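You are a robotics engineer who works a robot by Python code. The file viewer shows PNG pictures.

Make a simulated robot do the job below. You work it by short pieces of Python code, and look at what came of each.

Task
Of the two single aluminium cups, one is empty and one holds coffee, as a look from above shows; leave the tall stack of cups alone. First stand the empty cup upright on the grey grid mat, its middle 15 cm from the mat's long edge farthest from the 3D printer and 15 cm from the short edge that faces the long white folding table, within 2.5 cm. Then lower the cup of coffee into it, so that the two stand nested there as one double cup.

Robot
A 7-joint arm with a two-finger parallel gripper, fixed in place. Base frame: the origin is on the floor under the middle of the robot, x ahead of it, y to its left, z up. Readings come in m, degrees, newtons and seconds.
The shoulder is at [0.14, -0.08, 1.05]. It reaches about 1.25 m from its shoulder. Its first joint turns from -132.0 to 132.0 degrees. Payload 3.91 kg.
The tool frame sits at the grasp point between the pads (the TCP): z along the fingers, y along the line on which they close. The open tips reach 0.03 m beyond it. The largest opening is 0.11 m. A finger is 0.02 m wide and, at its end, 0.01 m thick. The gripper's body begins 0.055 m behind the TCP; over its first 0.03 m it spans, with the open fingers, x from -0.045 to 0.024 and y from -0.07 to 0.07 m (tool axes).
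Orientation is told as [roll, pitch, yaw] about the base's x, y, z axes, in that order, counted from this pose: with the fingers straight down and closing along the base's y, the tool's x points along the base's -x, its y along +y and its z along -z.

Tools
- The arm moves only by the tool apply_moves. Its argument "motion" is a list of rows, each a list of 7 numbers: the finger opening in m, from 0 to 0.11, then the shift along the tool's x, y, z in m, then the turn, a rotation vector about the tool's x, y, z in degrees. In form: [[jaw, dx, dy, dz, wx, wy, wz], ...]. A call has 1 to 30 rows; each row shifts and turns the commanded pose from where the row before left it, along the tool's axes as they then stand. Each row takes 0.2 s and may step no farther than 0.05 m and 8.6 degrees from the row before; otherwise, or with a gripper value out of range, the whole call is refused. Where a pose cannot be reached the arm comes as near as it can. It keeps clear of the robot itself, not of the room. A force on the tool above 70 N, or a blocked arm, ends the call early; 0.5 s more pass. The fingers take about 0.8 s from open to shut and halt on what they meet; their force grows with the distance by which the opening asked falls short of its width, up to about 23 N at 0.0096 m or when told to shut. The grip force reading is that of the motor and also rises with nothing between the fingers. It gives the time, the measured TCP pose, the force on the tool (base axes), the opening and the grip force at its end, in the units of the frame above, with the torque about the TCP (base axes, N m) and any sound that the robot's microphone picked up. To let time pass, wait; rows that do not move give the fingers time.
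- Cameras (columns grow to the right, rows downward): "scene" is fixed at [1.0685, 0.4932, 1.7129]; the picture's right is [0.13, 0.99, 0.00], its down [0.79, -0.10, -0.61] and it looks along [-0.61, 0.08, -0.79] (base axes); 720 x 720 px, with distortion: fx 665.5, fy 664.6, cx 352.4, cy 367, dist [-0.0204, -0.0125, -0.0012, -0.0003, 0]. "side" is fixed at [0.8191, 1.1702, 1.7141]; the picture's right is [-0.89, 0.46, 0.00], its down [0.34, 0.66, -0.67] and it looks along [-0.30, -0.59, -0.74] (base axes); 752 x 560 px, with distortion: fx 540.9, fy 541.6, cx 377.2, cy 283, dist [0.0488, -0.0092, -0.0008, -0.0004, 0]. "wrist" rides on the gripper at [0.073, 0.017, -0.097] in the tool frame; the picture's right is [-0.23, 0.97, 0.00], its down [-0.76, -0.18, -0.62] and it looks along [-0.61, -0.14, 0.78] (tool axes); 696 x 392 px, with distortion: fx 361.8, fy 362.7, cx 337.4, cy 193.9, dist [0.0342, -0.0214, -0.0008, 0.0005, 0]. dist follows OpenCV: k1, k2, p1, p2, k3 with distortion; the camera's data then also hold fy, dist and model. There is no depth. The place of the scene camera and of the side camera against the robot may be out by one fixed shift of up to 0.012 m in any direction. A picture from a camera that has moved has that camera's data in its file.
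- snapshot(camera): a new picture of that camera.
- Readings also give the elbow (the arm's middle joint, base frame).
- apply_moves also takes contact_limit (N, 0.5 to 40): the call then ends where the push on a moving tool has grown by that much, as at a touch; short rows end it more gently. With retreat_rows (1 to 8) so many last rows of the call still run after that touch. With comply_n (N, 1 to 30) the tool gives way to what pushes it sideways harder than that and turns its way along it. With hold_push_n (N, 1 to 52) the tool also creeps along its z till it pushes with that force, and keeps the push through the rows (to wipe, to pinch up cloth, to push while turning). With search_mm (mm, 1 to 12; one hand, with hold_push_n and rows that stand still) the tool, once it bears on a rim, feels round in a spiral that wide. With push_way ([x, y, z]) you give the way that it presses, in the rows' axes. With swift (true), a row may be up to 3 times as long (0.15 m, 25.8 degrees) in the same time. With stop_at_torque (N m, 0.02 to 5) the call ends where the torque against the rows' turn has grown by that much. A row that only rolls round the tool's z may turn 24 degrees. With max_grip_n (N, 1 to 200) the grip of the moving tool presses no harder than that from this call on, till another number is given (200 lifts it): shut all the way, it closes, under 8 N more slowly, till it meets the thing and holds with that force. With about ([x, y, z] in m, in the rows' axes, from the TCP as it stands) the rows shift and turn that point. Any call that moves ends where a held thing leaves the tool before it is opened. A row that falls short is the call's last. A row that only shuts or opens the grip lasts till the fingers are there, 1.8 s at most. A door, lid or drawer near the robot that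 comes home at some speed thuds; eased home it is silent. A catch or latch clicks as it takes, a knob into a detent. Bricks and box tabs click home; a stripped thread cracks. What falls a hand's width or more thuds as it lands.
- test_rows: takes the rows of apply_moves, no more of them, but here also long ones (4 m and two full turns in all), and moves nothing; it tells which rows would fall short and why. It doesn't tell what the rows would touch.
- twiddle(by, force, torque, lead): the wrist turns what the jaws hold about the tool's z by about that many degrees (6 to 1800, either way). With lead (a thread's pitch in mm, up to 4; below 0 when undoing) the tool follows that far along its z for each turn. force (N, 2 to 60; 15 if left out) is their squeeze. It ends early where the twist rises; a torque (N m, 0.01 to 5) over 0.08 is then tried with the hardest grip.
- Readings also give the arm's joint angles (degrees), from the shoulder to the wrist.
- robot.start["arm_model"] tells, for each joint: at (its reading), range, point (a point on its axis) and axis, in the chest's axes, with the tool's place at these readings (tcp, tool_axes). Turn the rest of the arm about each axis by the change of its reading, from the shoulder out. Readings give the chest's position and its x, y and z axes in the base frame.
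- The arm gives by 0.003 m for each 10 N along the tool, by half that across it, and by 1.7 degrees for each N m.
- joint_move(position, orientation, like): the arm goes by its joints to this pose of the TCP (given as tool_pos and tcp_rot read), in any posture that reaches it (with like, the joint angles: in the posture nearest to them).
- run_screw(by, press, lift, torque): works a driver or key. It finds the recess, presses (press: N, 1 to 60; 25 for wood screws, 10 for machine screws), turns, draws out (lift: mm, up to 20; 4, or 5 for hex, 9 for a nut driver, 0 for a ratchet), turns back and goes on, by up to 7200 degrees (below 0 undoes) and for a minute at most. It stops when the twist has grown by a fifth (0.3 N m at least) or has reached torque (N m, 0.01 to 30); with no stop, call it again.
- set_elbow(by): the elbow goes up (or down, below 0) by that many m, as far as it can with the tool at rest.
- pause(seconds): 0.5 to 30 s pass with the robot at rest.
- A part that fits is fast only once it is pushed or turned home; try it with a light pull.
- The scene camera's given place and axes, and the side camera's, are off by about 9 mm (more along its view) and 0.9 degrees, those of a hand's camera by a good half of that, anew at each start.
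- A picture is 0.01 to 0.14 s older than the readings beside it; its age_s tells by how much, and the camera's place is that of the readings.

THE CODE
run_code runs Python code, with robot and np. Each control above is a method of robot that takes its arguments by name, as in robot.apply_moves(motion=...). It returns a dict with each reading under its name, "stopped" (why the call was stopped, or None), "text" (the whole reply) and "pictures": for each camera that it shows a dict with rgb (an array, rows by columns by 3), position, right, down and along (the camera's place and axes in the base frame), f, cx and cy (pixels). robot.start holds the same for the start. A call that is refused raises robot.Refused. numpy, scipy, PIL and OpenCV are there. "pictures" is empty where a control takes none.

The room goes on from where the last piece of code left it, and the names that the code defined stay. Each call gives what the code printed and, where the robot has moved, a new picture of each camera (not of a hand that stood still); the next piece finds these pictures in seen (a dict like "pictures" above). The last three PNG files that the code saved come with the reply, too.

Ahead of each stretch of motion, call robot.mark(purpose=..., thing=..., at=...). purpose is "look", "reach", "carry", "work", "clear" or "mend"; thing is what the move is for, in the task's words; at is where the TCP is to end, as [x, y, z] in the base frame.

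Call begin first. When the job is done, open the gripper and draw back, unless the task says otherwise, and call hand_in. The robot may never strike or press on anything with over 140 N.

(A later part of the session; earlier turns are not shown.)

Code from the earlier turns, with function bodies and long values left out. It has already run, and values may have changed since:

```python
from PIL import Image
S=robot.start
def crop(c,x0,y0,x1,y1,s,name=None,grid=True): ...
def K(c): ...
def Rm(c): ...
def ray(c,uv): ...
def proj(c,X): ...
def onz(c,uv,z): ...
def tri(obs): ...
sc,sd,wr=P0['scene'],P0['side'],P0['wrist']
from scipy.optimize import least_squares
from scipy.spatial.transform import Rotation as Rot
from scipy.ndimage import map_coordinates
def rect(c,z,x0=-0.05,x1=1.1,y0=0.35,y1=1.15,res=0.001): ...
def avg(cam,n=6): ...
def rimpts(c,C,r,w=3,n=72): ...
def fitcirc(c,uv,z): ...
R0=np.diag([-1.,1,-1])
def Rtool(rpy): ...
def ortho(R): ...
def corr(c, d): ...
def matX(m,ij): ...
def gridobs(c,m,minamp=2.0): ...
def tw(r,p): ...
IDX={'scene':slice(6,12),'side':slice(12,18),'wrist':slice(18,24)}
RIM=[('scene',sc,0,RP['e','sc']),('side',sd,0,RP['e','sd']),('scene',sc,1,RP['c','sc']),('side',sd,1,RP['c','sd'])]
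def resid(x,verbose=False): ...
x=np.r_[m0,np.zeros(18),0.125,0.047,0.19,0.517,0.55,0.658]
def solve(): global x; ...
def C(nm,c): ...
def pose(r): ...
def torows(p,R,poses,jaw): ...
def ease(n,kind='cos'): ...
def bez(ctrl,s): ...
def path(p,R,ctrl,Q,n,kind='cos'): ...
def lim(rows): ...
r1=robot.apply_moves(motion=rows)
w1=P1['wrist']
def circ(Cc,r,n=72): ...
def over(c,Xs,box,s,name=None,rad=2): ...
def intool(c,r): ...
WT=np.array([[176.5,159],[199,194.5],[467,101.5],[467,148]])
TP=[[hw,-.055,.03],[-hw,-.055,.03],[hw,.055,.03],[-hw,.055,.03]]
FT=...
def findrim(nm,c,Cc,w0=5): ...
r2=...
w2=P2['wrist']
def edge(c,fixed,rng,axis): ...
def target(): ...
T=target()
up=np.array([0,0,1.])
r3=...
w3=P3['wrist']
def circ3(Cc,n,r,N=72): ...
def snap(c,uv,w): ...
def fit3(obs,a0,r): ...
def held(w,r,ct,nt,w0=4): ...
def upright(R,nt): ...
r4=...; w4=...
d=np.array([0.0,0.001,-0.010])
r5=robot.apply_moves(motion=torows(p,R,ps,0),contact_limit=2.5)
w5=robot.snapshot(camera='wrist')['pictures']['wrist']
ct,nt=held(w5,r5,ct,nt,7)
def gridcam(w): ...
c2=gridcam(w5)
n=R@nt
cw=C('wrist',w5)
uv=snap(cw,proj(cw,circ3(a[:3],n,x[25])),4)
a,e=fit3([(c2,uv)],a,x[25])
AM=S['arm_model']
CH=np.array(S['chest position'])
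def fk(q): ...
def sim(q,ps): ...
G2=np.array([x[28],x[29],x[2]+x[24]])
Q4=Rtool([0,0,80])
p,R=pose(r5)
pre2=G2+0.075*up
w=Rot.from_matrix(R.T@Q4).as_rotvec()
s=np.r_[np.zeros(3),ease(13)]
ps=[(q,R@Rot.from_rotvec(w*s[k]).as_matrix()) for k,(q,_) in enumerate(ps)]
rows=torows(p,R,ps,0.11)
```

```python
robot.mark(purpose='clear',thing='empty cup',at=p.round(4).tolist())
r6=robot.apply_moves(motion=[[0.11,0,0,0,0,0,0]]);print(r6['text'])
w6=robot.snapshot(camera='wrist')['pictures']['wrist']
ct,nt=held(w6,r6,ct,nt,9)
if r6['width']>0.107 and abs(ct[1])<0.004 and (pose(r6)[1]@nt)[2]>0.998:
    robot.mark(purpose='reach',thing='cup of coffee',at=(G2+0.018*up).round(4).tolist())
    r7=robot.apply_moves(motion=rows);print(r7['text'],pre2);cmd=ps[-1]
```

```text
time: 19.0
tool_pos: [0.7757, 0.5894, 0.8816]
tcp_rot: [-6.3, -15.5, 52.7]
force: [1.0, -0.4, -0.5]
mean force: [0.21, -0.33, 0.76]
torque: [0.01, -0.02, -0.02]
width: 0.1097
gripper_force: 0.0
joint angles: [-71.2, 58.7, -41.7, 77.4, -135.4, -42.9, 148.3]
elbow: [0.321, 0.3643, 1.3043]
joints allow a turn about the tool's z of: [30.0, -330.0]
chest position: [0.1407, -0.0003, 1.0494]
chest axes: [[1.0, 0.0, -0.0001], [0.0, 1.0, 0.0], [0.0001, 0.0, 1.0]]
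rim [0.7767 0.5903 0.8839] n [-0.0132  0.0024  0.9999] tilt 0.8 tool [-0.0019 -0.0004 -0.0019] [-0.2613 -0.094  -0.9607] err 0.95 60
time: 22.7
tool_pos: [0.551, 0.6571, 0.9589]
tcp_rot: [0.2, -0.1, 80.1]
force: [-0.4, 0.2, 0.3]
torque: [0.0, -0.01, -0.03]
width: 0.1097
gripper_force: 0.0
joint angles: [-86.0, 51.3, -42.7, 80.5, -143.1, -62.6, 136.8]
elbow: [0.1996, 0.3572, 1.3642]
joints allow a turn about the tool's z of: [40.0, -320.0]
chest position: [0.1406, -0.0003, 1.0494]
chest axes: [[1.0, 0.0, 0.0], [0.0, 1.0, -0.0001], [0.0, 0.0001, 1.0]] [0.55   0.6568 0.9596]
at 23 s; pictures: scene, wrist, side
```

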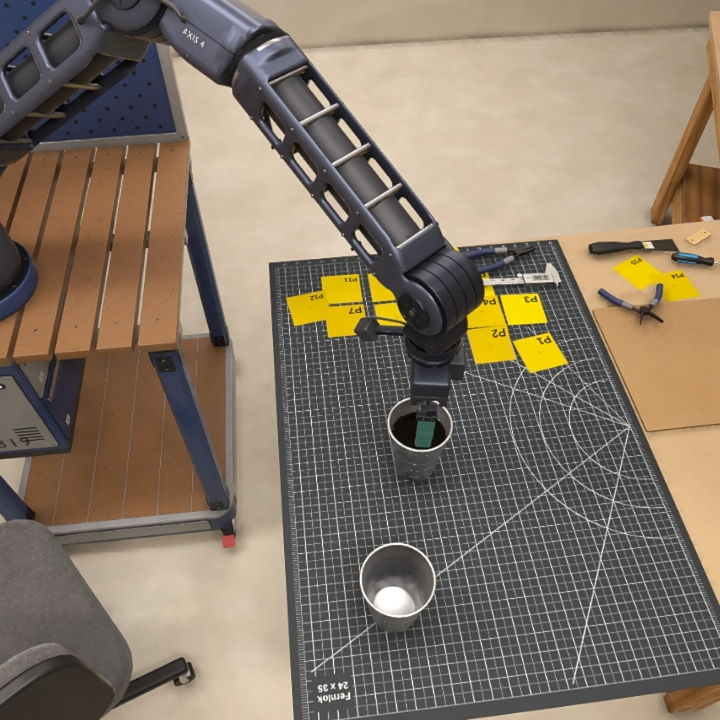

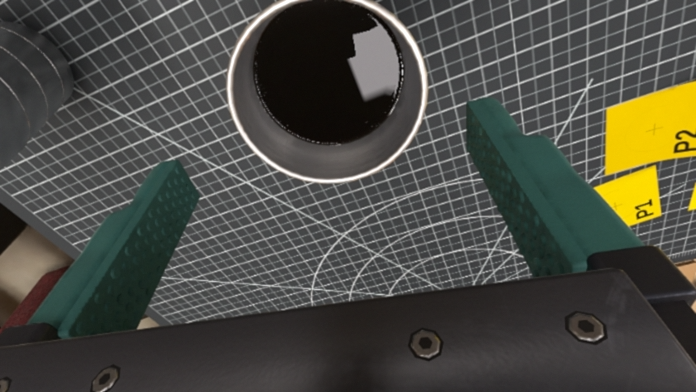

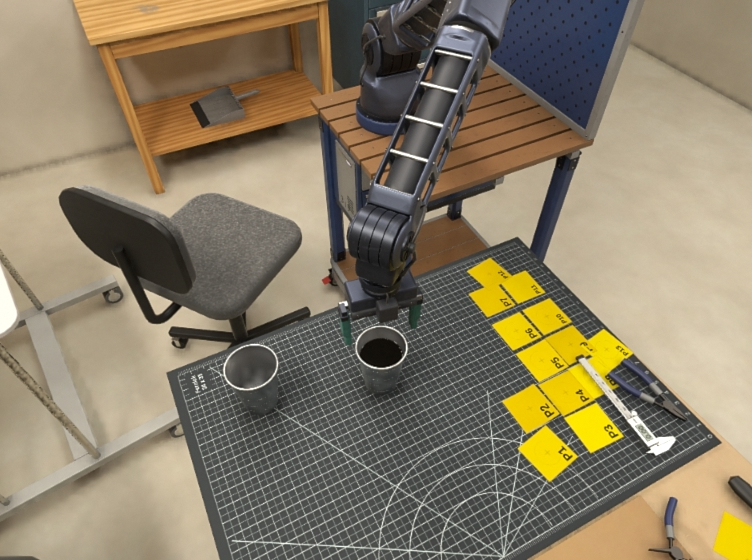

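```python
P7=dict(seen);w7=P7['wrist']
WV=[(wr,S),(w1,r1),(w2,r2),(w3,r3),(w4,r4),(w5,r5),(w7,r7)]
it=[intool(w,r) for w,r in WV];cp=np.mean([a for a,b in it],0);cr=Rot.from_rotvec(np.mean([b for a,b in it],0),degrees=True).as_matrix()
print(cp,np.std([a for a,b in it],0))
OB=[('scene',sc,gridobs(C('scene',sc),x[:6]),-1),('side',sd,gridobs(C('side',sd),x[:6]),-1)]+[('wrist',w,gridobs(C('wrist',w),x[:6]),k) for k,(w,r) in enumerate(WV)]
OB=[(a,b,o[np.abs(o[:,4:]).max(1)<0.2],k) for a,b,o,k in OB];OB=[o for o in OB if len(o[2])]
RM=[(a,b,c_,d_,(1 if a=='wrist' else -1)) for a,b,c_,d_ in RIM]
cw=C('wrist',w7);uv=snap(cw,proj(cw,circ(G2,x[25])),6);uv=uv[uv[:,1]>3];RM.append(('wrist',w7,1,uv,6))
E=np.r_[T[:2],G2[2]]
for k in ('scene','side'): RM.append((k,P7[k],2,findrim(k,P7[k],E,3),-1))
wt=dict(wr);wt['position']=cp;wt['right'],wt['down'],wt['along']=cr.T
FT2=[f for f in FT if f[0]!='wrist']+[('wrist',wt,np.array(TP),WT,3.0)]
def cam(y,nm,c,k):
    c=corr(c,y[IDX[nm]]);return c if k<0 else corr(c,y[32+6*k:38+6*k])
def res2(y,v=False):
    r=[]
    for nm,c,o,k in OB:
        e=(proj(cam(y,nm,c,k),matX(y[:6],o[:,:2]))-o[:,2:4]).ravel();r.append(e/0.2)
        if v: print('grid',nm,k,len(o),np.median(abs(e)).round(2))
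    for nm,c,X,uv,s in FT2:
        e=(proj(cam(y,nm,c,-1),X)-uv).ravel();r.append(e/s)
        if v: print('tips',nm,e.round(1))
    for nm,c,j,uv,k in RM:
        e=np.linalg.norm(onz(cam(y,nm,c,k),uv,y[2]+y[24])[:,:2]-y[26+2*j:28+2*j],axis=1)-y[25];r.append(e/0.001)
        if v: print('rim',nm,j,(e.mean()*1e3).round(2),(e.std()*1e3).round(2))
    for nm,(a,b) in (('scene',(.009,.009)),('side',(.009,.009)),('wrist',(.006,.005))):
        d=y[IDX[nm]];r+=[d[:3]/a,d[3:]/b]
    r.append((y[4:6]-0.0254)/0.0001);r.append((y[32:].reshape(-1,6)/[.0015,.0015,.0015,.0006,.0006,.0006]).ravel())
    return np.concatenate(r)
s=least_squares(res2,np.r_[x[:30],T[:2],np.zeros(42)],x_scale=0.01);x=s.x;res2(x,True)
sg=np.sqrt(np.diag(np.linalg.pinv(s.jac.T@s.jac)))
print(x[:6],sg[:6],x[18:24],x[24:32],sg[24:32],x[32:].reshape(-1,6),sep='\n')
G2=np.array([x[28],x[29],x[2]+x[24]]);E=np.array([x[30],x[31],G2[2]]);print('target',target(),'E',E,'G2',G2)
print('fk',[np.round(fk(r['joint angles'])[0]-r['tool_pos'],4).tolist() for w,r in WV])
over(C('side',P7['side']),[tw(r7,TP),circ(G2,x[25])],(325,290,440,400),10,'a.png',rad=3)
```

```text
[ 0.0731  0.0168 -0.0965] [0.0008 0.0005 0.0007]
rim scene [0.7762 0.5882 0.0465] 0.00012
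rim side [0.7761 0.5884 0.0465] 0.00016
grid scene -1 78 0.03
grid side -1 65 0.04
grid wrist 0 9 0.05
grid wrist 1 16 0.02
grid wrist 2 6 0.05
grid wrist 3 10 0.05
grid wrist 4 2 0.04
grid wrist 5 3 0.08
grid wrist 6 26 0.06
tips scene [-0.2  0.4  0.7 -0.3 -1.3  0.2]
tips side [ 0.6  0.2  0.2  0.3  1.2 -0.1 -0.2  0.3]
tips scene [-0.3  0.2 -0.1  0.1]
tips side [-0.6  0.1  0.3  0.1]
tips wrist [ 3.3  1.1  1.  -0.4 -2.4  2.  -2.2 -2.4]
rim scene 0 0.18 0.28
rim side 0 0.2 0.35
rim scene 1 -0.09 0.15
rim side 1 -0.06 0.23
rim wrist 0 0.1 0.4
rim wrist 1 -0.19 0.14
rim scene 2 -0.09 0.14
rim side 2 -0.08 0.17
[ 0.9071  0.4725  0.7625 -0.0005  0.0254  0.0254]
[0.0006 0.0006 0.0005 0.0009 0.     0.    ]
[ 0.0019 -0.0009  0.0088  0.0071 -0.0047  0.004 ]
[0.122  0.0467 0.1875 0.5125 0.5497 0.6571 0.7761 0.5886]
[0.0002 0.0001 0.0005 0.0005 0.0005 0.0005 0.0005 0.0006]
[[ 0.0005  0.0001 -0.0003  0.0004  0.0002  0.0002]
 [ 0.0009  0.0007  0.0007  0.0009 -0.0006  0.    ]
 [-0.0008  0.0017 -0.0002 -0.0007  0.0001 -0.0003]
 [ 0.0007 -0.0005 -0.0003 -0.0004  0.0002 -0.0001]
 [ 0.0005 -0.0017 -0.0003  0.0006  0.0005 -0.0002]
 [-0.0002 -0.0013  0.0008 -0.0003 -0.0008 -0.0004]
 [-0.0015  0.0009 -0.0001 -0.0003  0.0002  0.0004]]
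target [0.7761 0.5904 0.7625] E [0.7761 0.5886 0.8846] G2 [0.5497 0.6571 0.8846]
fk [[0.0003, 0.0, 0.0009], [0.0, -0.0005, -0.0003], [0.0016, -0.0, 0.0001], [0.0, -0.0005, -0.0003], [0.0013, -0.0008, -0.0006], [0.0008, 0.0003, -0.0001], [0.0003, -0.0002, -0.0009]]
at 23 s; pictures: a.png
```

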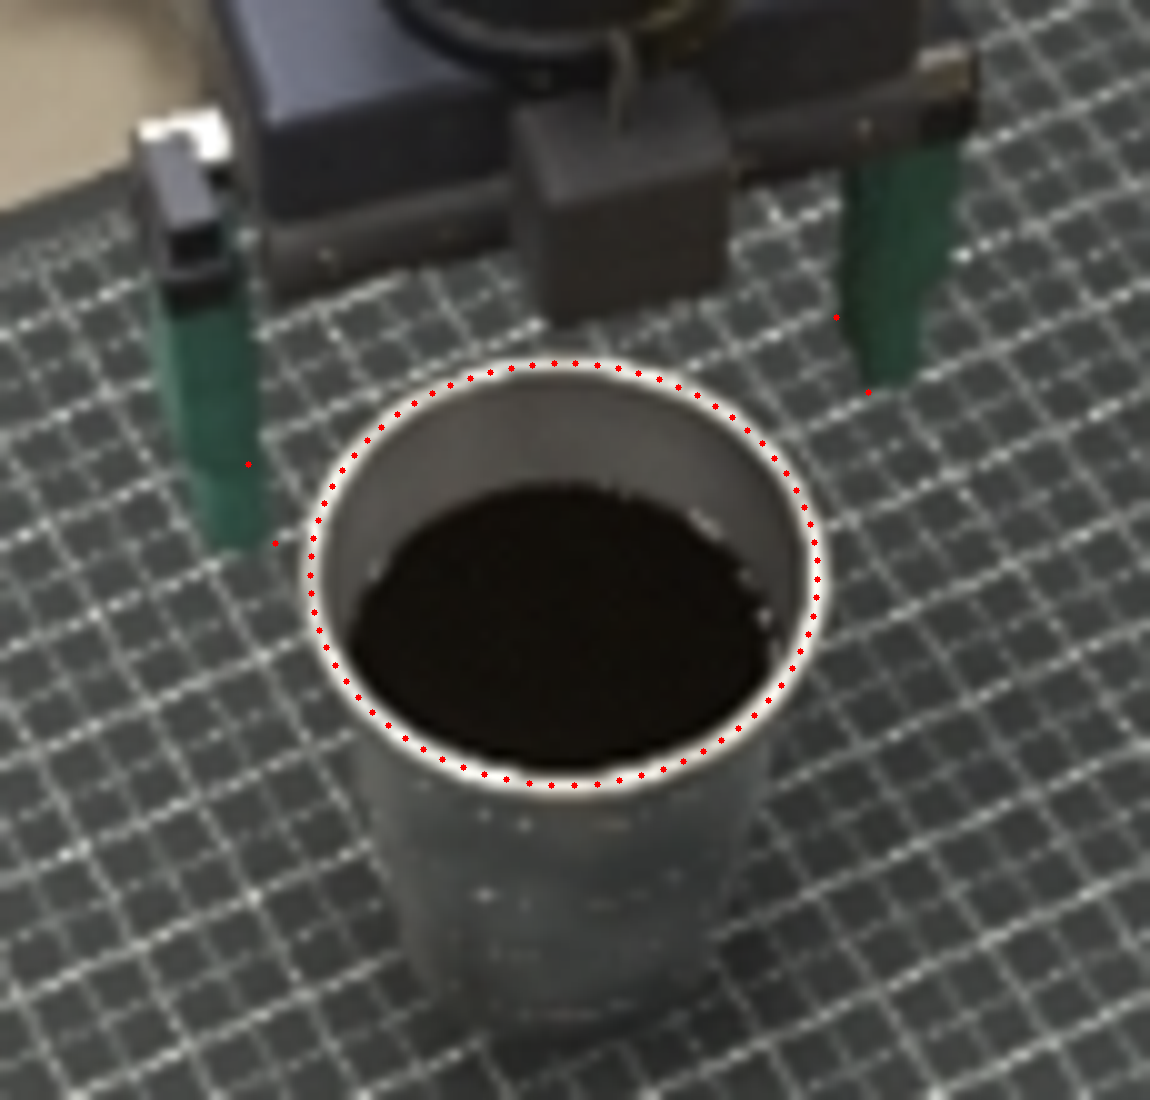

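```python
FB=np.mean([fk(r['joint angles'])[0]-r['tool_pos'] for w,r in WV],0)
def best(r):
    p,R=pose(r);pf,Rf=fk(r['joint angles'])[:2]
    return 0.4*p+0.6*(pf-FB),ortho(R+Rf)
p,R=best(r7);print(p)
g2=G2+0.017*up
ps=path(p,R,[g2],Q4,6)
robot.mark(purpose='reach',thing='cup of coffee',at=g2.round(4).tolist())
r=robot.apply_moves(motion=torows(p,R,ps,0.11));print(r['text'],best(r)[0],g2)
if r['stopped'] is None and np.linalg.norm(best(r)[0]-g2)<0.0025:
    r8=robot.apply_moves(motion=[[0,0,0,0,0,0,0]]*2,max_grip_n=12);print(r8['text'])
    w8=robot.snapshot(camera='wrist')['pictures']['wrist']
    ct,nt=held(w8,r8,np.array([0,0,0.017]),np.array([0,0,-1.]),7)
```

```text
[0.5508 0.6571 0.9585]
time: 24.3
tool_pos: [0.5482, 0.6574, 0.902]
tcp_rot: [0.2, -0.1, 80.1]
force: [0.6, 0.3, -0.3]
torque: [0.0, 0.01, -0.01]
width: 0.1097
gripper_force: 0.0
joint angles: [-85.2, 54.1, -40.6, 81.8, -141.5, -58.5, 135.8]
elbow: [0.2047, 0.3721, 1.3408]
joints allow a turn about the tool's z of: [50.0, -320.0]
chest position: [0.1406, -0.0003, 1.0494]
chest axes: [[1.0, 0.0, 0.0], [0.0, 1.0, -0.0001], [0.0, 0.0001, 1.0]] [0.5484 0.657  0.9021] [0.5497 0.6571 0.9016]
time: 26.2
tool_pos: [0.5478, 0.6577, 0.902]
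tcp_rot: [0.1, 0.0, 80.2]
force: [-1.1, -0.2, 0.9]
mean force: [-0.06, -0.08, 0.33]
torque: [0.05, 0.08, 0.0]
width: 0.0876
gripper_force: 10.5
joint angles: [-85.3, 54.1, -40.7, 81.8, -141.5, -58.4, 135.8]
elbow: [0.2063, 0.3758, 1.3396]
joints allow a turn about the tool's z of: [50.0, -320.0]
chest position: [0.1406, -0.0003, 1.0494]
chest axes: [[1.0, 0.0, 0.0], [0.0, 1.0, 0.0], [0.0, 0.0, 1.0]]
rim [0.5489 0.658  0.8836] n [-0.017  -0.0002  0.9999] tilt 1.0 tool [-0.0005 -0.0011  0.0184] [ 0.0031  0.0185 -0.9998] err 1.02 63
at 26 s; pictures: scene, wrist, side
```

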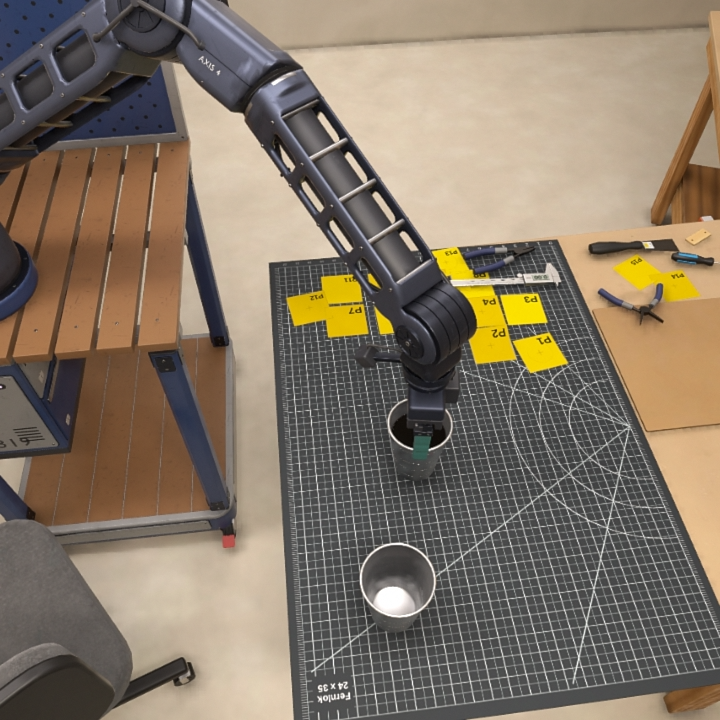

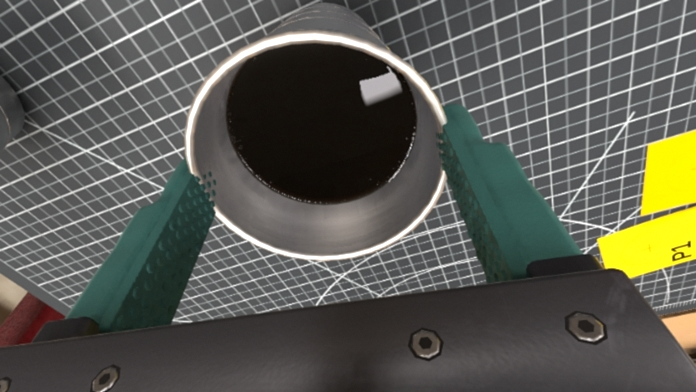

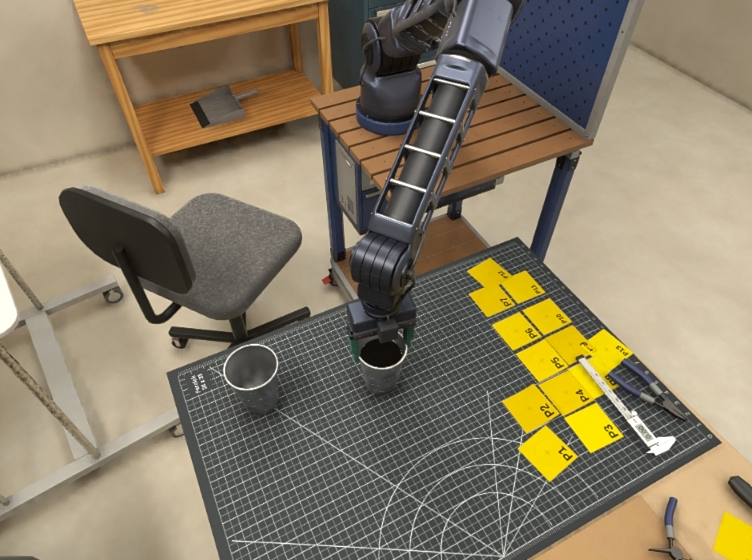

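```python
p,R=best(r8)
robot.mark(purpose='carry',thing='cup of coffee',at=(E+0.029*up).round(4).tolist())
ps=path(p,R,[p+0.012*up],Q4,5)
r9=robot.apply_moves(motion=torows(p,R,ps,0));print(r9['text'])
w9=robot.snapshot(camera='wrist')['pictures']['wrist']
def inhand(w,ct,nt,w0=7):
    c=dict(w);c['position']=R0@cp;c['right'],c['down'],c['along']=(R0@cr).T
    return held(c,{'tool_pos':[0,0,0],'tcp_rot':[0,0,0]},ct,nt,w0)
ct,nt=inhand(w8,ct,nt);ct,nt=inhand(w9,ct,nt,10)
```

```text
time: 27.9
tool_pos: [0.5493, 0.6563, 0.9156]
tcp_rot: [-0.3, 0.1, 80.0]
force: [-0.3, 0.2, -4.2]
torque: [-0.02, 0.01, 0.03]
width: 0.0876
gripper_force: 10.5
joint angles: [-85.7, 53.5, -41.4, 81.7, -142.0, -59.2, 136.1]
elbow: [0.1995, 0.371, 1.3449]
joints allow a turn about the tool's z of: [40.0, -320.0]
chest position: [0.1407, -0.0003, 1.0494]
chest axes: [[1.0, 0.0, -0.0001], [0.0, 1.0, -0.0001], [0.0001, 0.0001, 1.0]]
rim [ 0.0011 -0.0002 -0.0192] n [-0.0015  0.0122  0.9999] tilt 0.7 tool [-0.0011 -0.0002  0.0192] [ 0.0015  0.0122 -0.9999] err 1.03 63
rim [ 0.0008 -0.0003 -0.0193] n [-0.014   0.0103  0.9998] tilt 1.0 tool [-0.0008 -0.0003  0.0193] [ 0.014   0.0103 -0.9998] err 0.69 62
at 28 s; pictures: scene, wrist, side
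```

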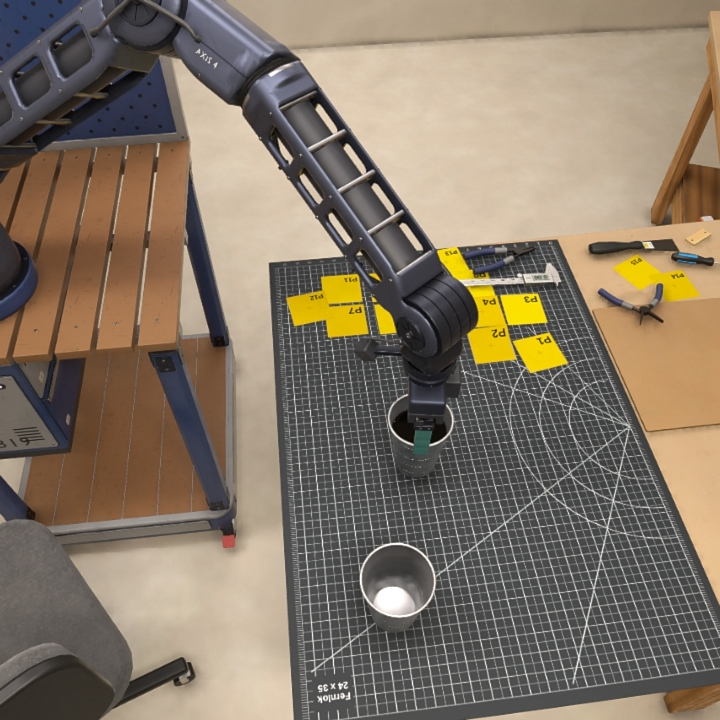

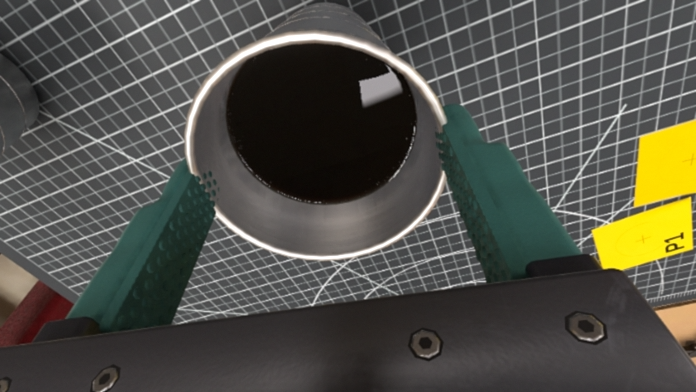

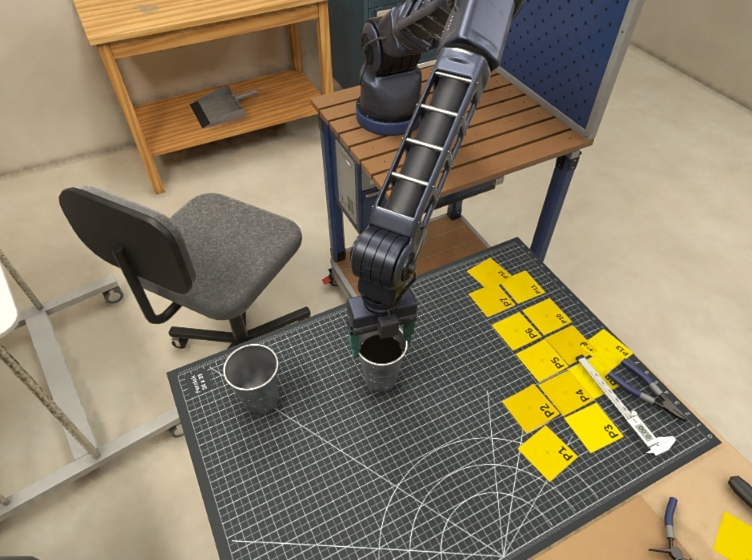

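```python
p,R=best(r9)
ov=E+np.array([0,0,0.122+0.018+0.012])
ps=path(p,R,[p+0.16*up,ov+0.06*up,ov],Q4,24,'mj');rows=torows(p,R,ps,0);print(lim(rows))
cl=[round(q[2]-0.14-E[2],3) for q,_ in ps if np.linalg.norm(q[:2]-E[:2])<0.11];print(cl)
t=robot.test_rows(motion=rows)['text'];print(t)
if t.startswith('every row is in reach') and min(cl)>0.01:
    r10=robot.apply_moves(motion=rows);print(r10['text'],best(r10)[0],ov)
    w10=robot.snapshot(camera='wrist')['pictures']['wrist']
    ct,nt=inhand(w10,ct,nt,10)
```

```text
(np.float64(0.025933142381457833), np.float64(0.020476123808790454))
[np.float64(0.038), np.float64(0.042), np.float64(0.043), np.float64(0.041), np.float64(0.037), np.float64(0.03), np.float64(0.023), np.float64(0.017), np.float64(0.014), np.float64(0.012), np.float64(0.012)]
every row is in reach
time: 32.9
tool_pos: [0.777, 0.5878, 1.0361]
tcp_rot: [-0.1, 0.0, 79.6]
force: [0.3, 0.5, -4.3]
torque: [0.01, 0.0, 0.0]
width: 0.0875
gripper_force: 10.4
joint angles: [-67.9, 56.8, -47.4, 60.8, -140.9, -76.8, 127.1]
elbow: [0.3471, 0.3427, 1.3215]
joints allow a turn about the tool's z of: [50.0, -310.0]
chest position: [0.1407, -0.0003, 1.0494]
chest axes: [[1.0, 0.0, -0.0001], [0.0, 1.0, -0.0001], [0.0001, 0.0001, 1.0]] [0.7766 0.588  1.0359] [0.7761 0.5886 1.0366]
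rim [ 0.0012 -0.0003 -0.0195] n [-0.0136  0.0198  0.9997] tilt 1.4 tool [-0.0012 -0.0003  0.0195] [ 0.0136  0.0198 -0.9997] err 0.96 63
at 33 s; pictures: scene, wrist, side
```

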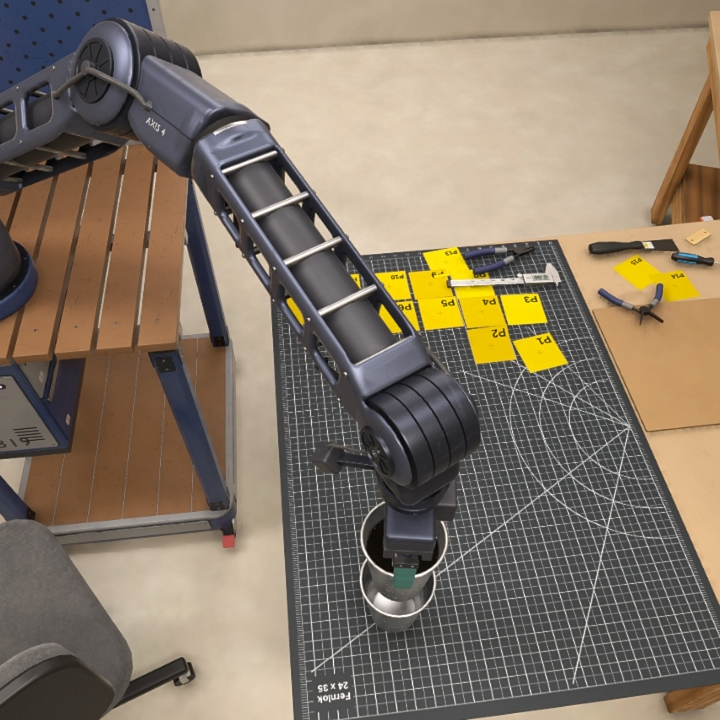

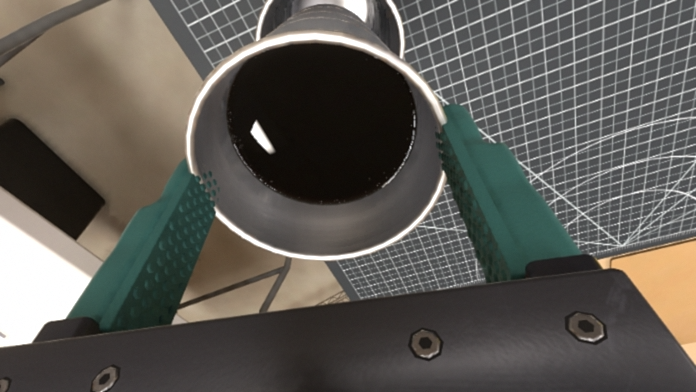

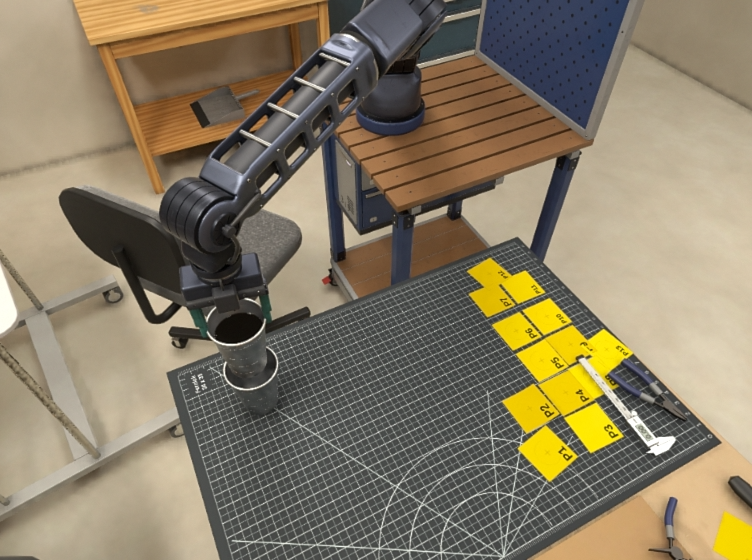

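```python
p,R=best(r10)
mid=E+np.array([0,0,0.035+0.018])
ps=path(p,R,[mid],Q4,9)
robot.mark(purpose='carry',thing='cup of coffee',at=(E+0.030*up).round(4).tolist())
r=robot.apply_moves(motion=torows(p,R,ps,0));print(r['text'],best(r)[0])
if r['stopped'] is None and r['force'][2]<-2.5:
    p,R=best(r);fin=E+0.029*up
    ps=[(np.r_[p[:2]+(fin-p)[:2]*min(1,2*s),p[2]+(fin-p)[2]*s],Q4) for s in (0.17,0.34,0.48,0.6,0.7,0.78,0.85,0.91,0.96,1)]
    r11=robot.apply_moves(motion=torows(p,R,ps,0),contact_limit=3.5);print(r11['text'],best(r11)[0])
    w11=robot.snapshot(camera='wrist')['pictures']['wrist']
    ct,nt=inhand(w11,ct,nt,10)
a=Image.new('RGB',(1900,1100))
a.paste(crop(robot.snapshot(camera='scene')['pictures']['scene'],350,530,450,640,10),(0,0));a.paste(crop(robot.snapshot(camera='side')['pictures']['side'],205,315,295,425,10),(1000,0));a.save('a.png')
```

```text
time: 35.1
tool_pos: [0.7763, 0.5888, 0.9372]
tcp_rot: [0.4, 0.2, 80.1]
force: [-0.1, 0.0, -4.0]
torque: [-0.01, 0.01, 0.01]
width: 0.0875
gripper_force: 10.5
joint angles: [-67.6, 60.9, -44.8, 64.3, -138.9, -70.0, 125.0]
elbow: [0.354, 0.3613, 1.286]
joints allow a turn about the tool's z of: [50.0, -310.0]
chest position: [0.1407, -0.0003, 1.0494]
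chest axes: [[1.0, 0.0, -0.0001], [0.0, 1.0, -0.0001], [0.0001, 0.0001, 1.0]] [0.7763 0.5881 0.9377]
time: 36.1
tool_pos: [0.7763, 0.5886, 0.9366]
tcp_rot: [0.3, 0.1, 80.1]
force: [-0.2, -0.2, -3.8]
torque: [0.04, -0.02, 0.02]
width: 0.0875
gripper_force: 11.1
joint angles: [-67.7, 61.1, -44.8, 64.3, -138.8, -69.8, 124.9]
elbow: [0.3549, 0.363, 1.2846]
joints allow a turn about the tool's z of: [50.0, -310.0]
chest position: [0.1407, -0.0003, 1.0494]
chest axes: [[1.0, 0.0, -0.0001], [0.0, 1.0, -0.0001], [0.0001, 0.0001, 1.0]]
stopped in row 2: the force on the tool changed by as much as was asked; the commanded pose now lies on the row's line, as far along as the tool got [0.7758 0.5888 0.9357]
rim [ 0.0013 -0.0002 -0.0196] n [-0.003   0.0154  0.9999] tilt 0.9 tool [-0.0013 -0.0002  0.0196] [ 0.003   0.0154 -0.9999] err 0.75 62
at 36 s; pictures: scene, wrist, side, a.png
```

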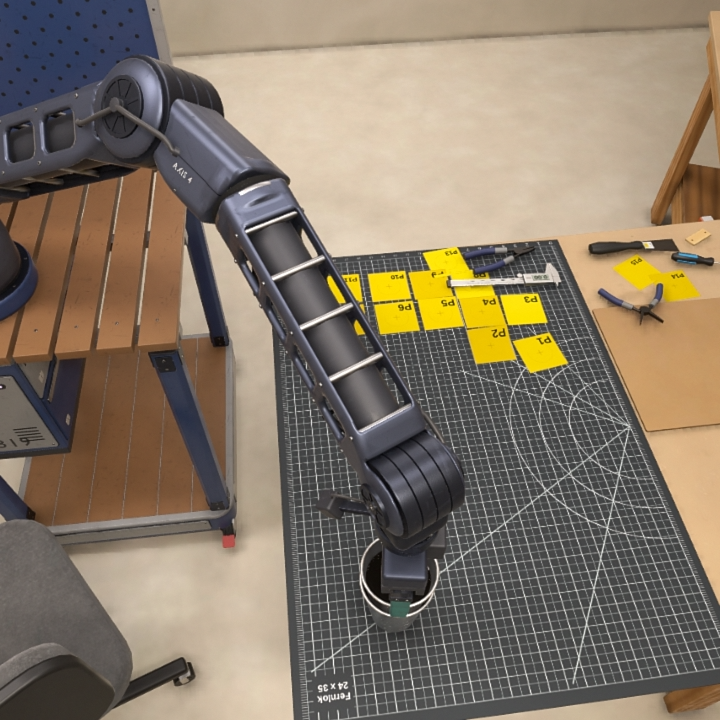

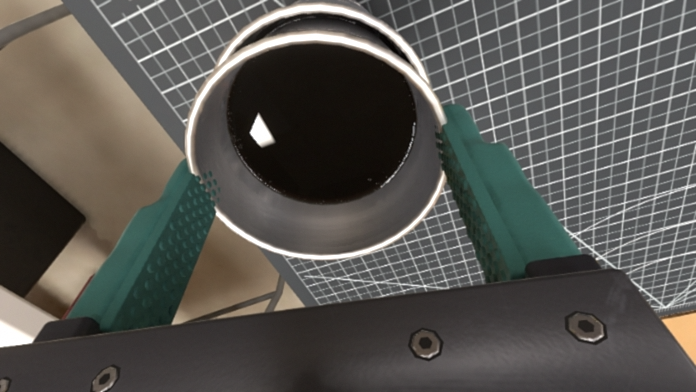

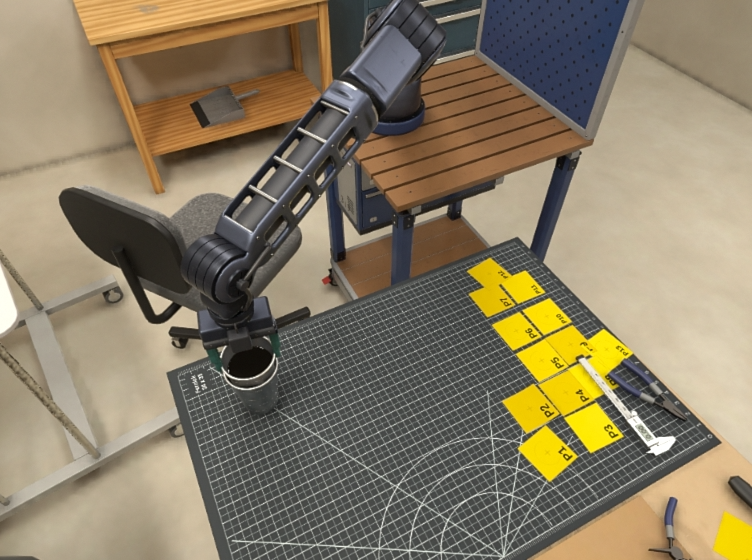

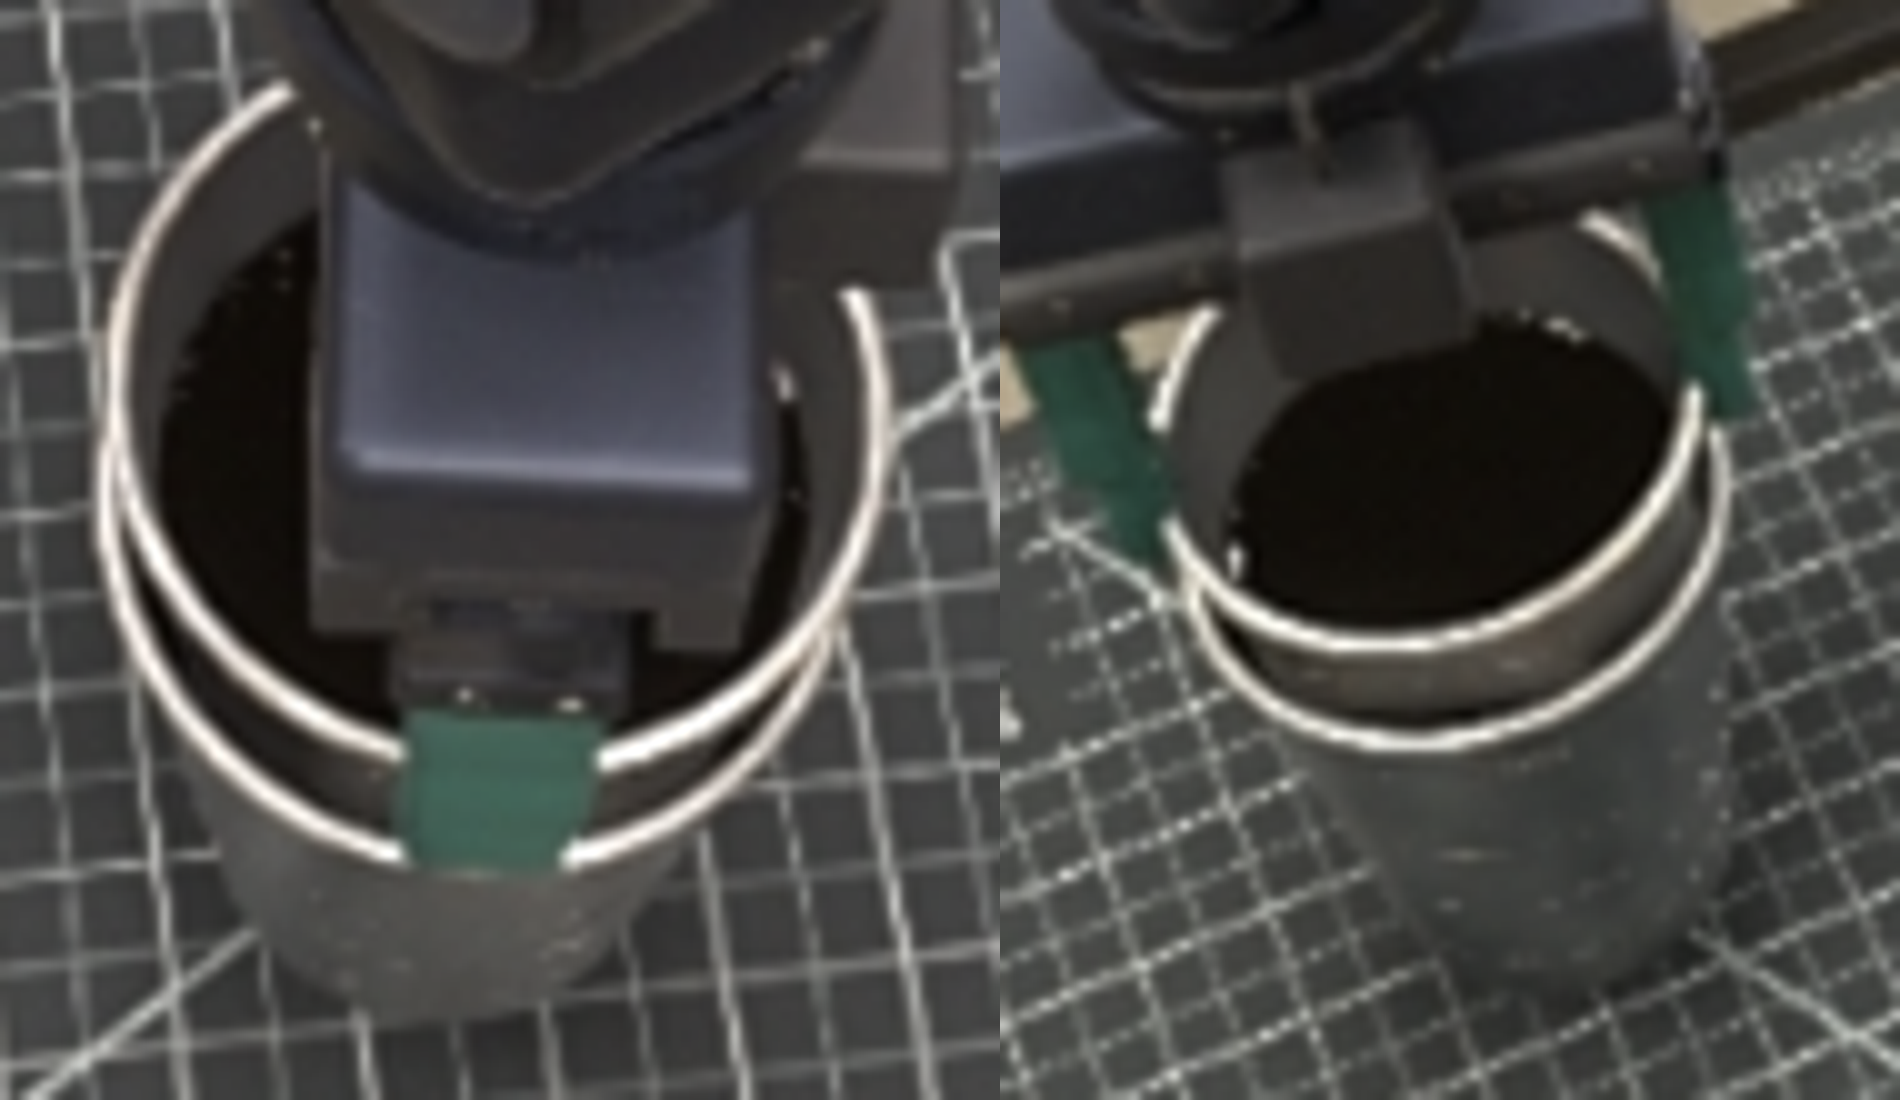

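```python
P11=dict(seen)
def rims(P,z,cams=('scene','side'),w=2.5,xy=None,cwr=None):
    cs=[C(k,P[k]) for k in cams]+([cwr] if cwr else []);a=np.r_[E[:2] if xy is None else xy,z,0,0]
    for it in range(3):
        ob=[]
        for c in cs:
            X=circ3(a[:3],[a[3],a[4],1],x[25],120);v=c['position'][:2]-a[:2];v/=np.linalg.norm(v)
            X=X[(X[:,:2]-a[:2])@v>0.008];uv=proj(c,X);c0=proj(c,a[:3])[0];g=c['rgb'].astype(float).min(2);o=[]
            for p_ in uv:
                d=(p_-c0)/np.linalg.norm(p_-c0);ww=w*(2 if c is cwr else 1);q=p_+np.linspace(-ww,ww,41)[:,None]*d
                val=map_coordinates(g,[q[:,1],q[:,0]],order=3);wt_=np.clip(val-0.85*val.max(),0,None)
                if val.max()>170 and wt_[0]==0 and wt_[-1]==0: o.append((q*wt_[:,None]).sum(0)/wt_.sum())
            ob.append((c,np.array(o).reshape(-1,2)))
        a,e=fit3(ob,a,x[25])
    print(a,round(e,2),[len(o[1]) for o in ob]);return a
print('before');rims(P7,E[2])
print('lower');al=rims(P11,E[2]);print('upper');au=rims(P11,0.918)
c2=gridcam(P11['wrist'])
al=rims(P11,E[2],cwr=c2);au=rims(P11,0.918,cwr=c2)
over(c2,[circ(E,x[25]),circ(np.r_[E[:2],au[2]],x[25])],(170,0,470,270),6,'a.png')
```

```text
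before
[ 0.7761  0.5885  0.8846 -0.0027  0.0023] 0.09 [44, 54]
lower
[ 0.7762  0.5884  0.8848  0.0087 -0.0108] 0.16 [41, 54]
upper
[0.7759 0.5889 0.9197 0.0201 0.0431] 0.18 [42, 49]
grid n 6 shift [-0.0015 -0.0009  0.0002] rot [-0.0005  0.002   0.0001] res 0.07468460163223982
[ 0.7756  0.5885  0.8846  0.0365 -0.0116] 0.36 [41, 53, 42]
[ 0.7757  0.5898  0.9177  0.0017 -0.0369] 0.3 [43, 49, 46]
at 36 s; pictures: a.png
```

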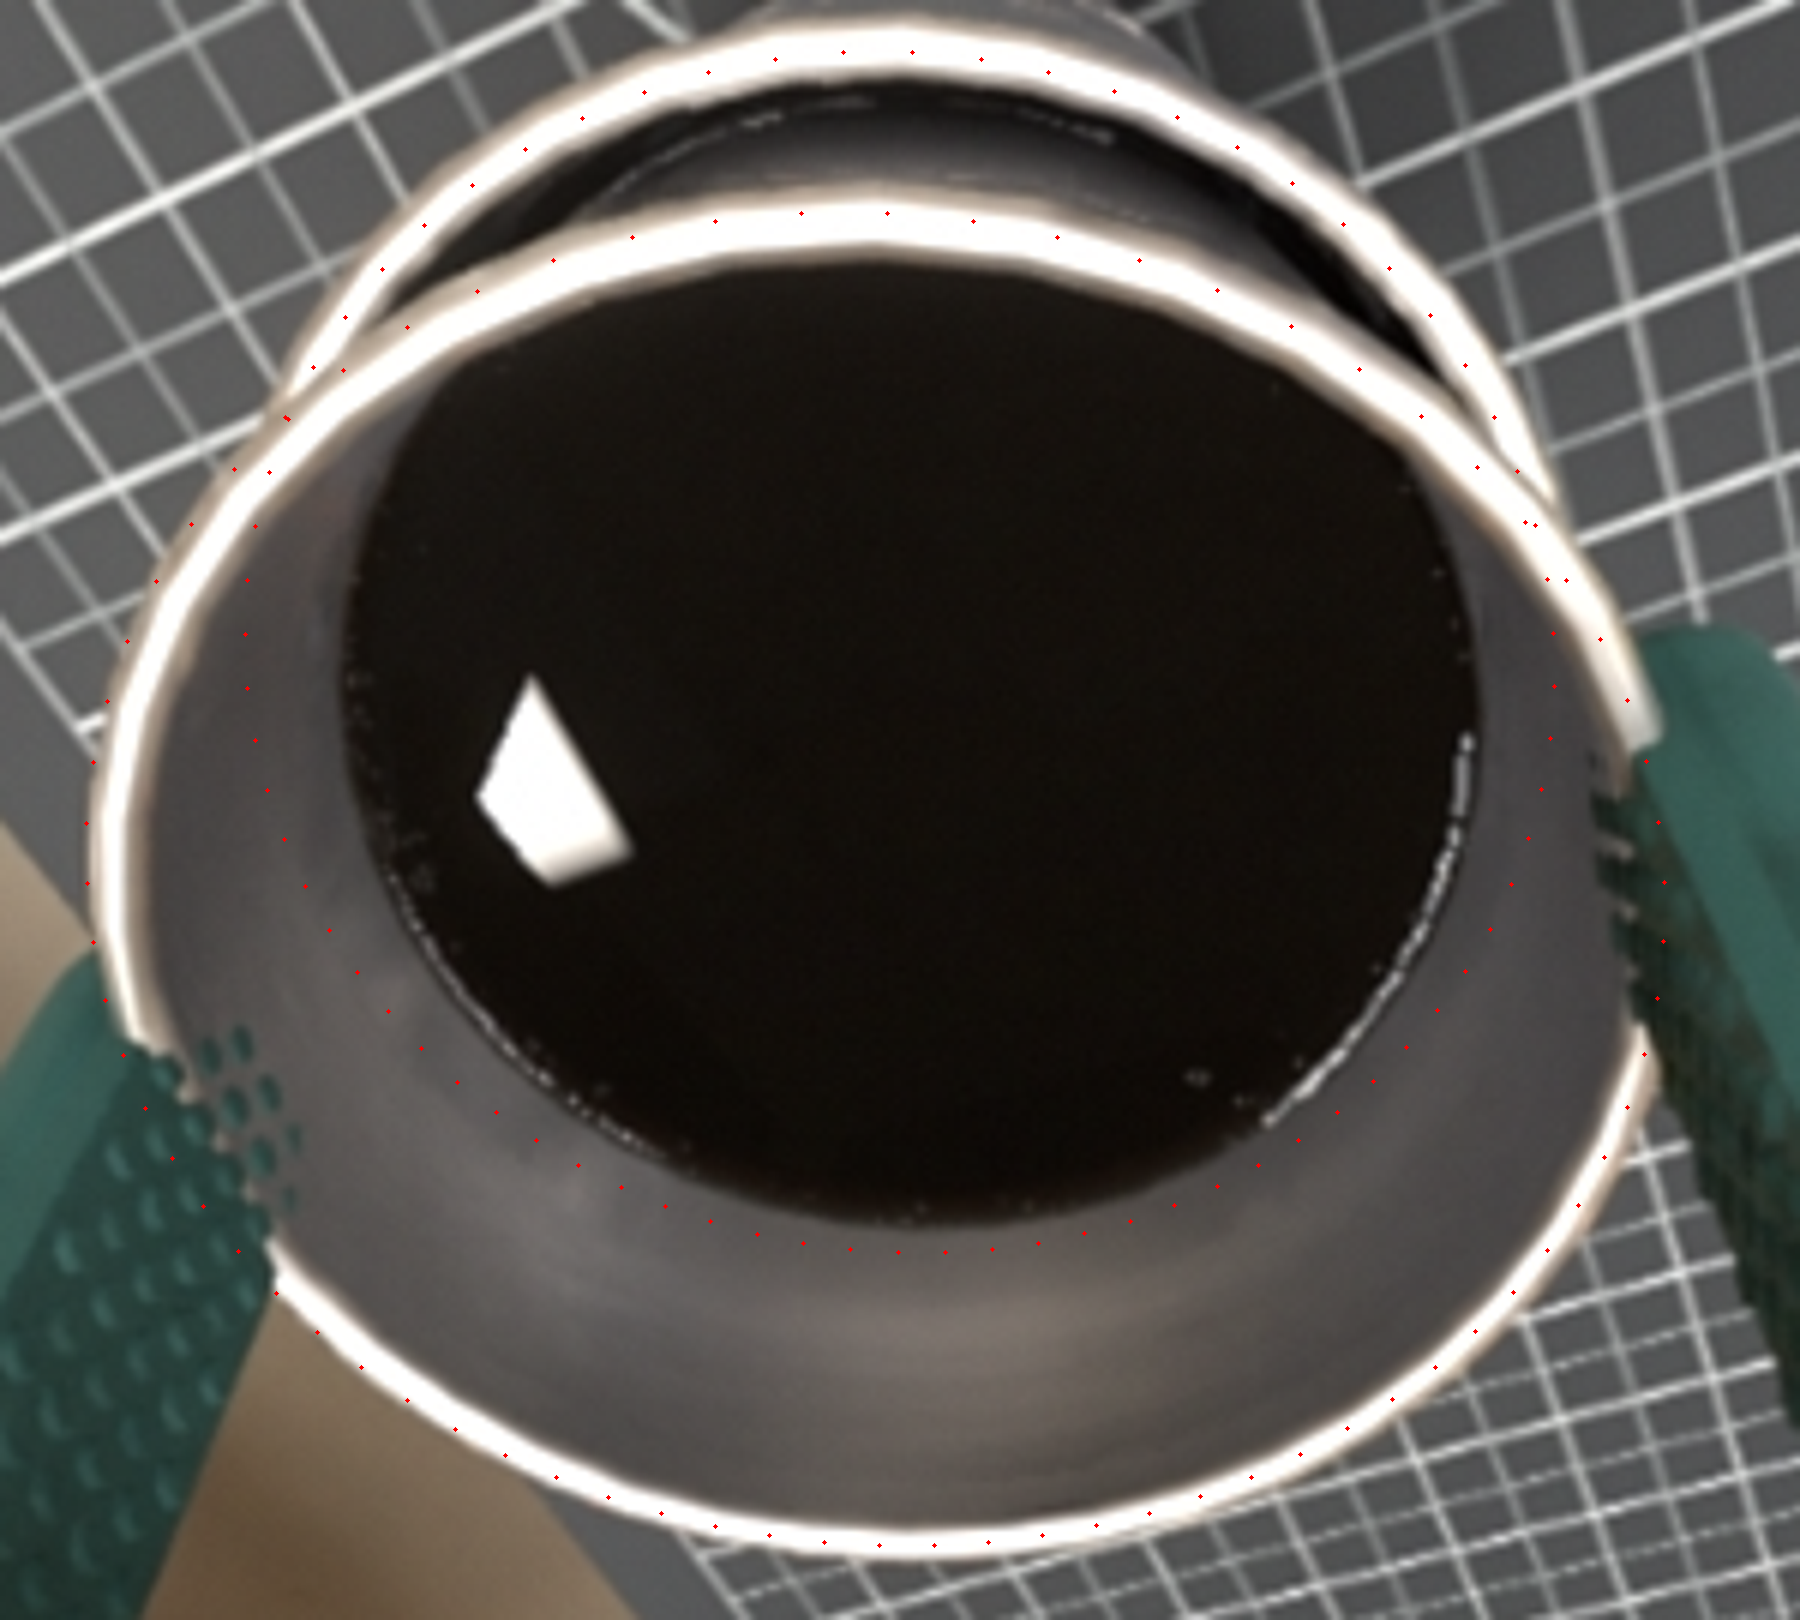

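```python
p,R=best(r11);dz=(E[2]+0.029)-0.9362
ps=[(p+up*dz*s,R) for s in (0.1,0.23,0.37,0.51,0.64,0.75,0.84,0.91,0.96,1)]
r12=robot.apply_moves(motion=torows(p,R,ps,0),contact_limit=6.5);print(r12['text'],best(r12)[0])
P12={k:robot.snapshot(camera=k)['pictures'][k] for k in ('scene','side','wrist')}
ct,nt=inhand(P12['wrist'],ct,nt,4)
a=Image.new('RGB',(1900,1100))
a.paste(crop(P12['scene'],350,530,450,640,10),(0,0));a.paste(crop(P12['side'],205,315,295,425,10),(1000,0));a.save('a.png')
```

```text
time: 37.3
tool_pos: [0.7766, 0.5885, 0.9355]
tcp_rot: [0.3, 0.1, 80.1]
force: [0.8, -0.2, -3.3]
torque: [0.01, 0.0, 0.0]
width: 0.0875
gripper_force: 11.2
joint angles: [-67.7, 61.2, -44.9, 64.2, -138.6, -69.8, 124.8]
elbow: [0.3531, 0.362, 1.2827]
joints allow a turn about the tool's z of: [50.0, -310.0]
chest position: [0.1407, -0.0003, 1.0494]
chest axes: [[1.0, 0.0, -0.0001], [0.0, 1.0, -0.0001], [0.0001, 0.0001, 1.0]]
stopped in row 4: the force on the tool changed by as much as was asked; the commanded pose now lies on the row's line, as far along as the tool got [0.7762 0.5891 0.935 ]
rim [ 0.0013 -0.0001 -0.0193] n [0.0015 0.0153 0.9999] tilt 0.9 tool [-0.0013 -0.0001  0.0193] [-0.0015  0.0153 -0.9999] err 0.6 62
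at 37 s; pictures: scene, wrist, side, a.png
```

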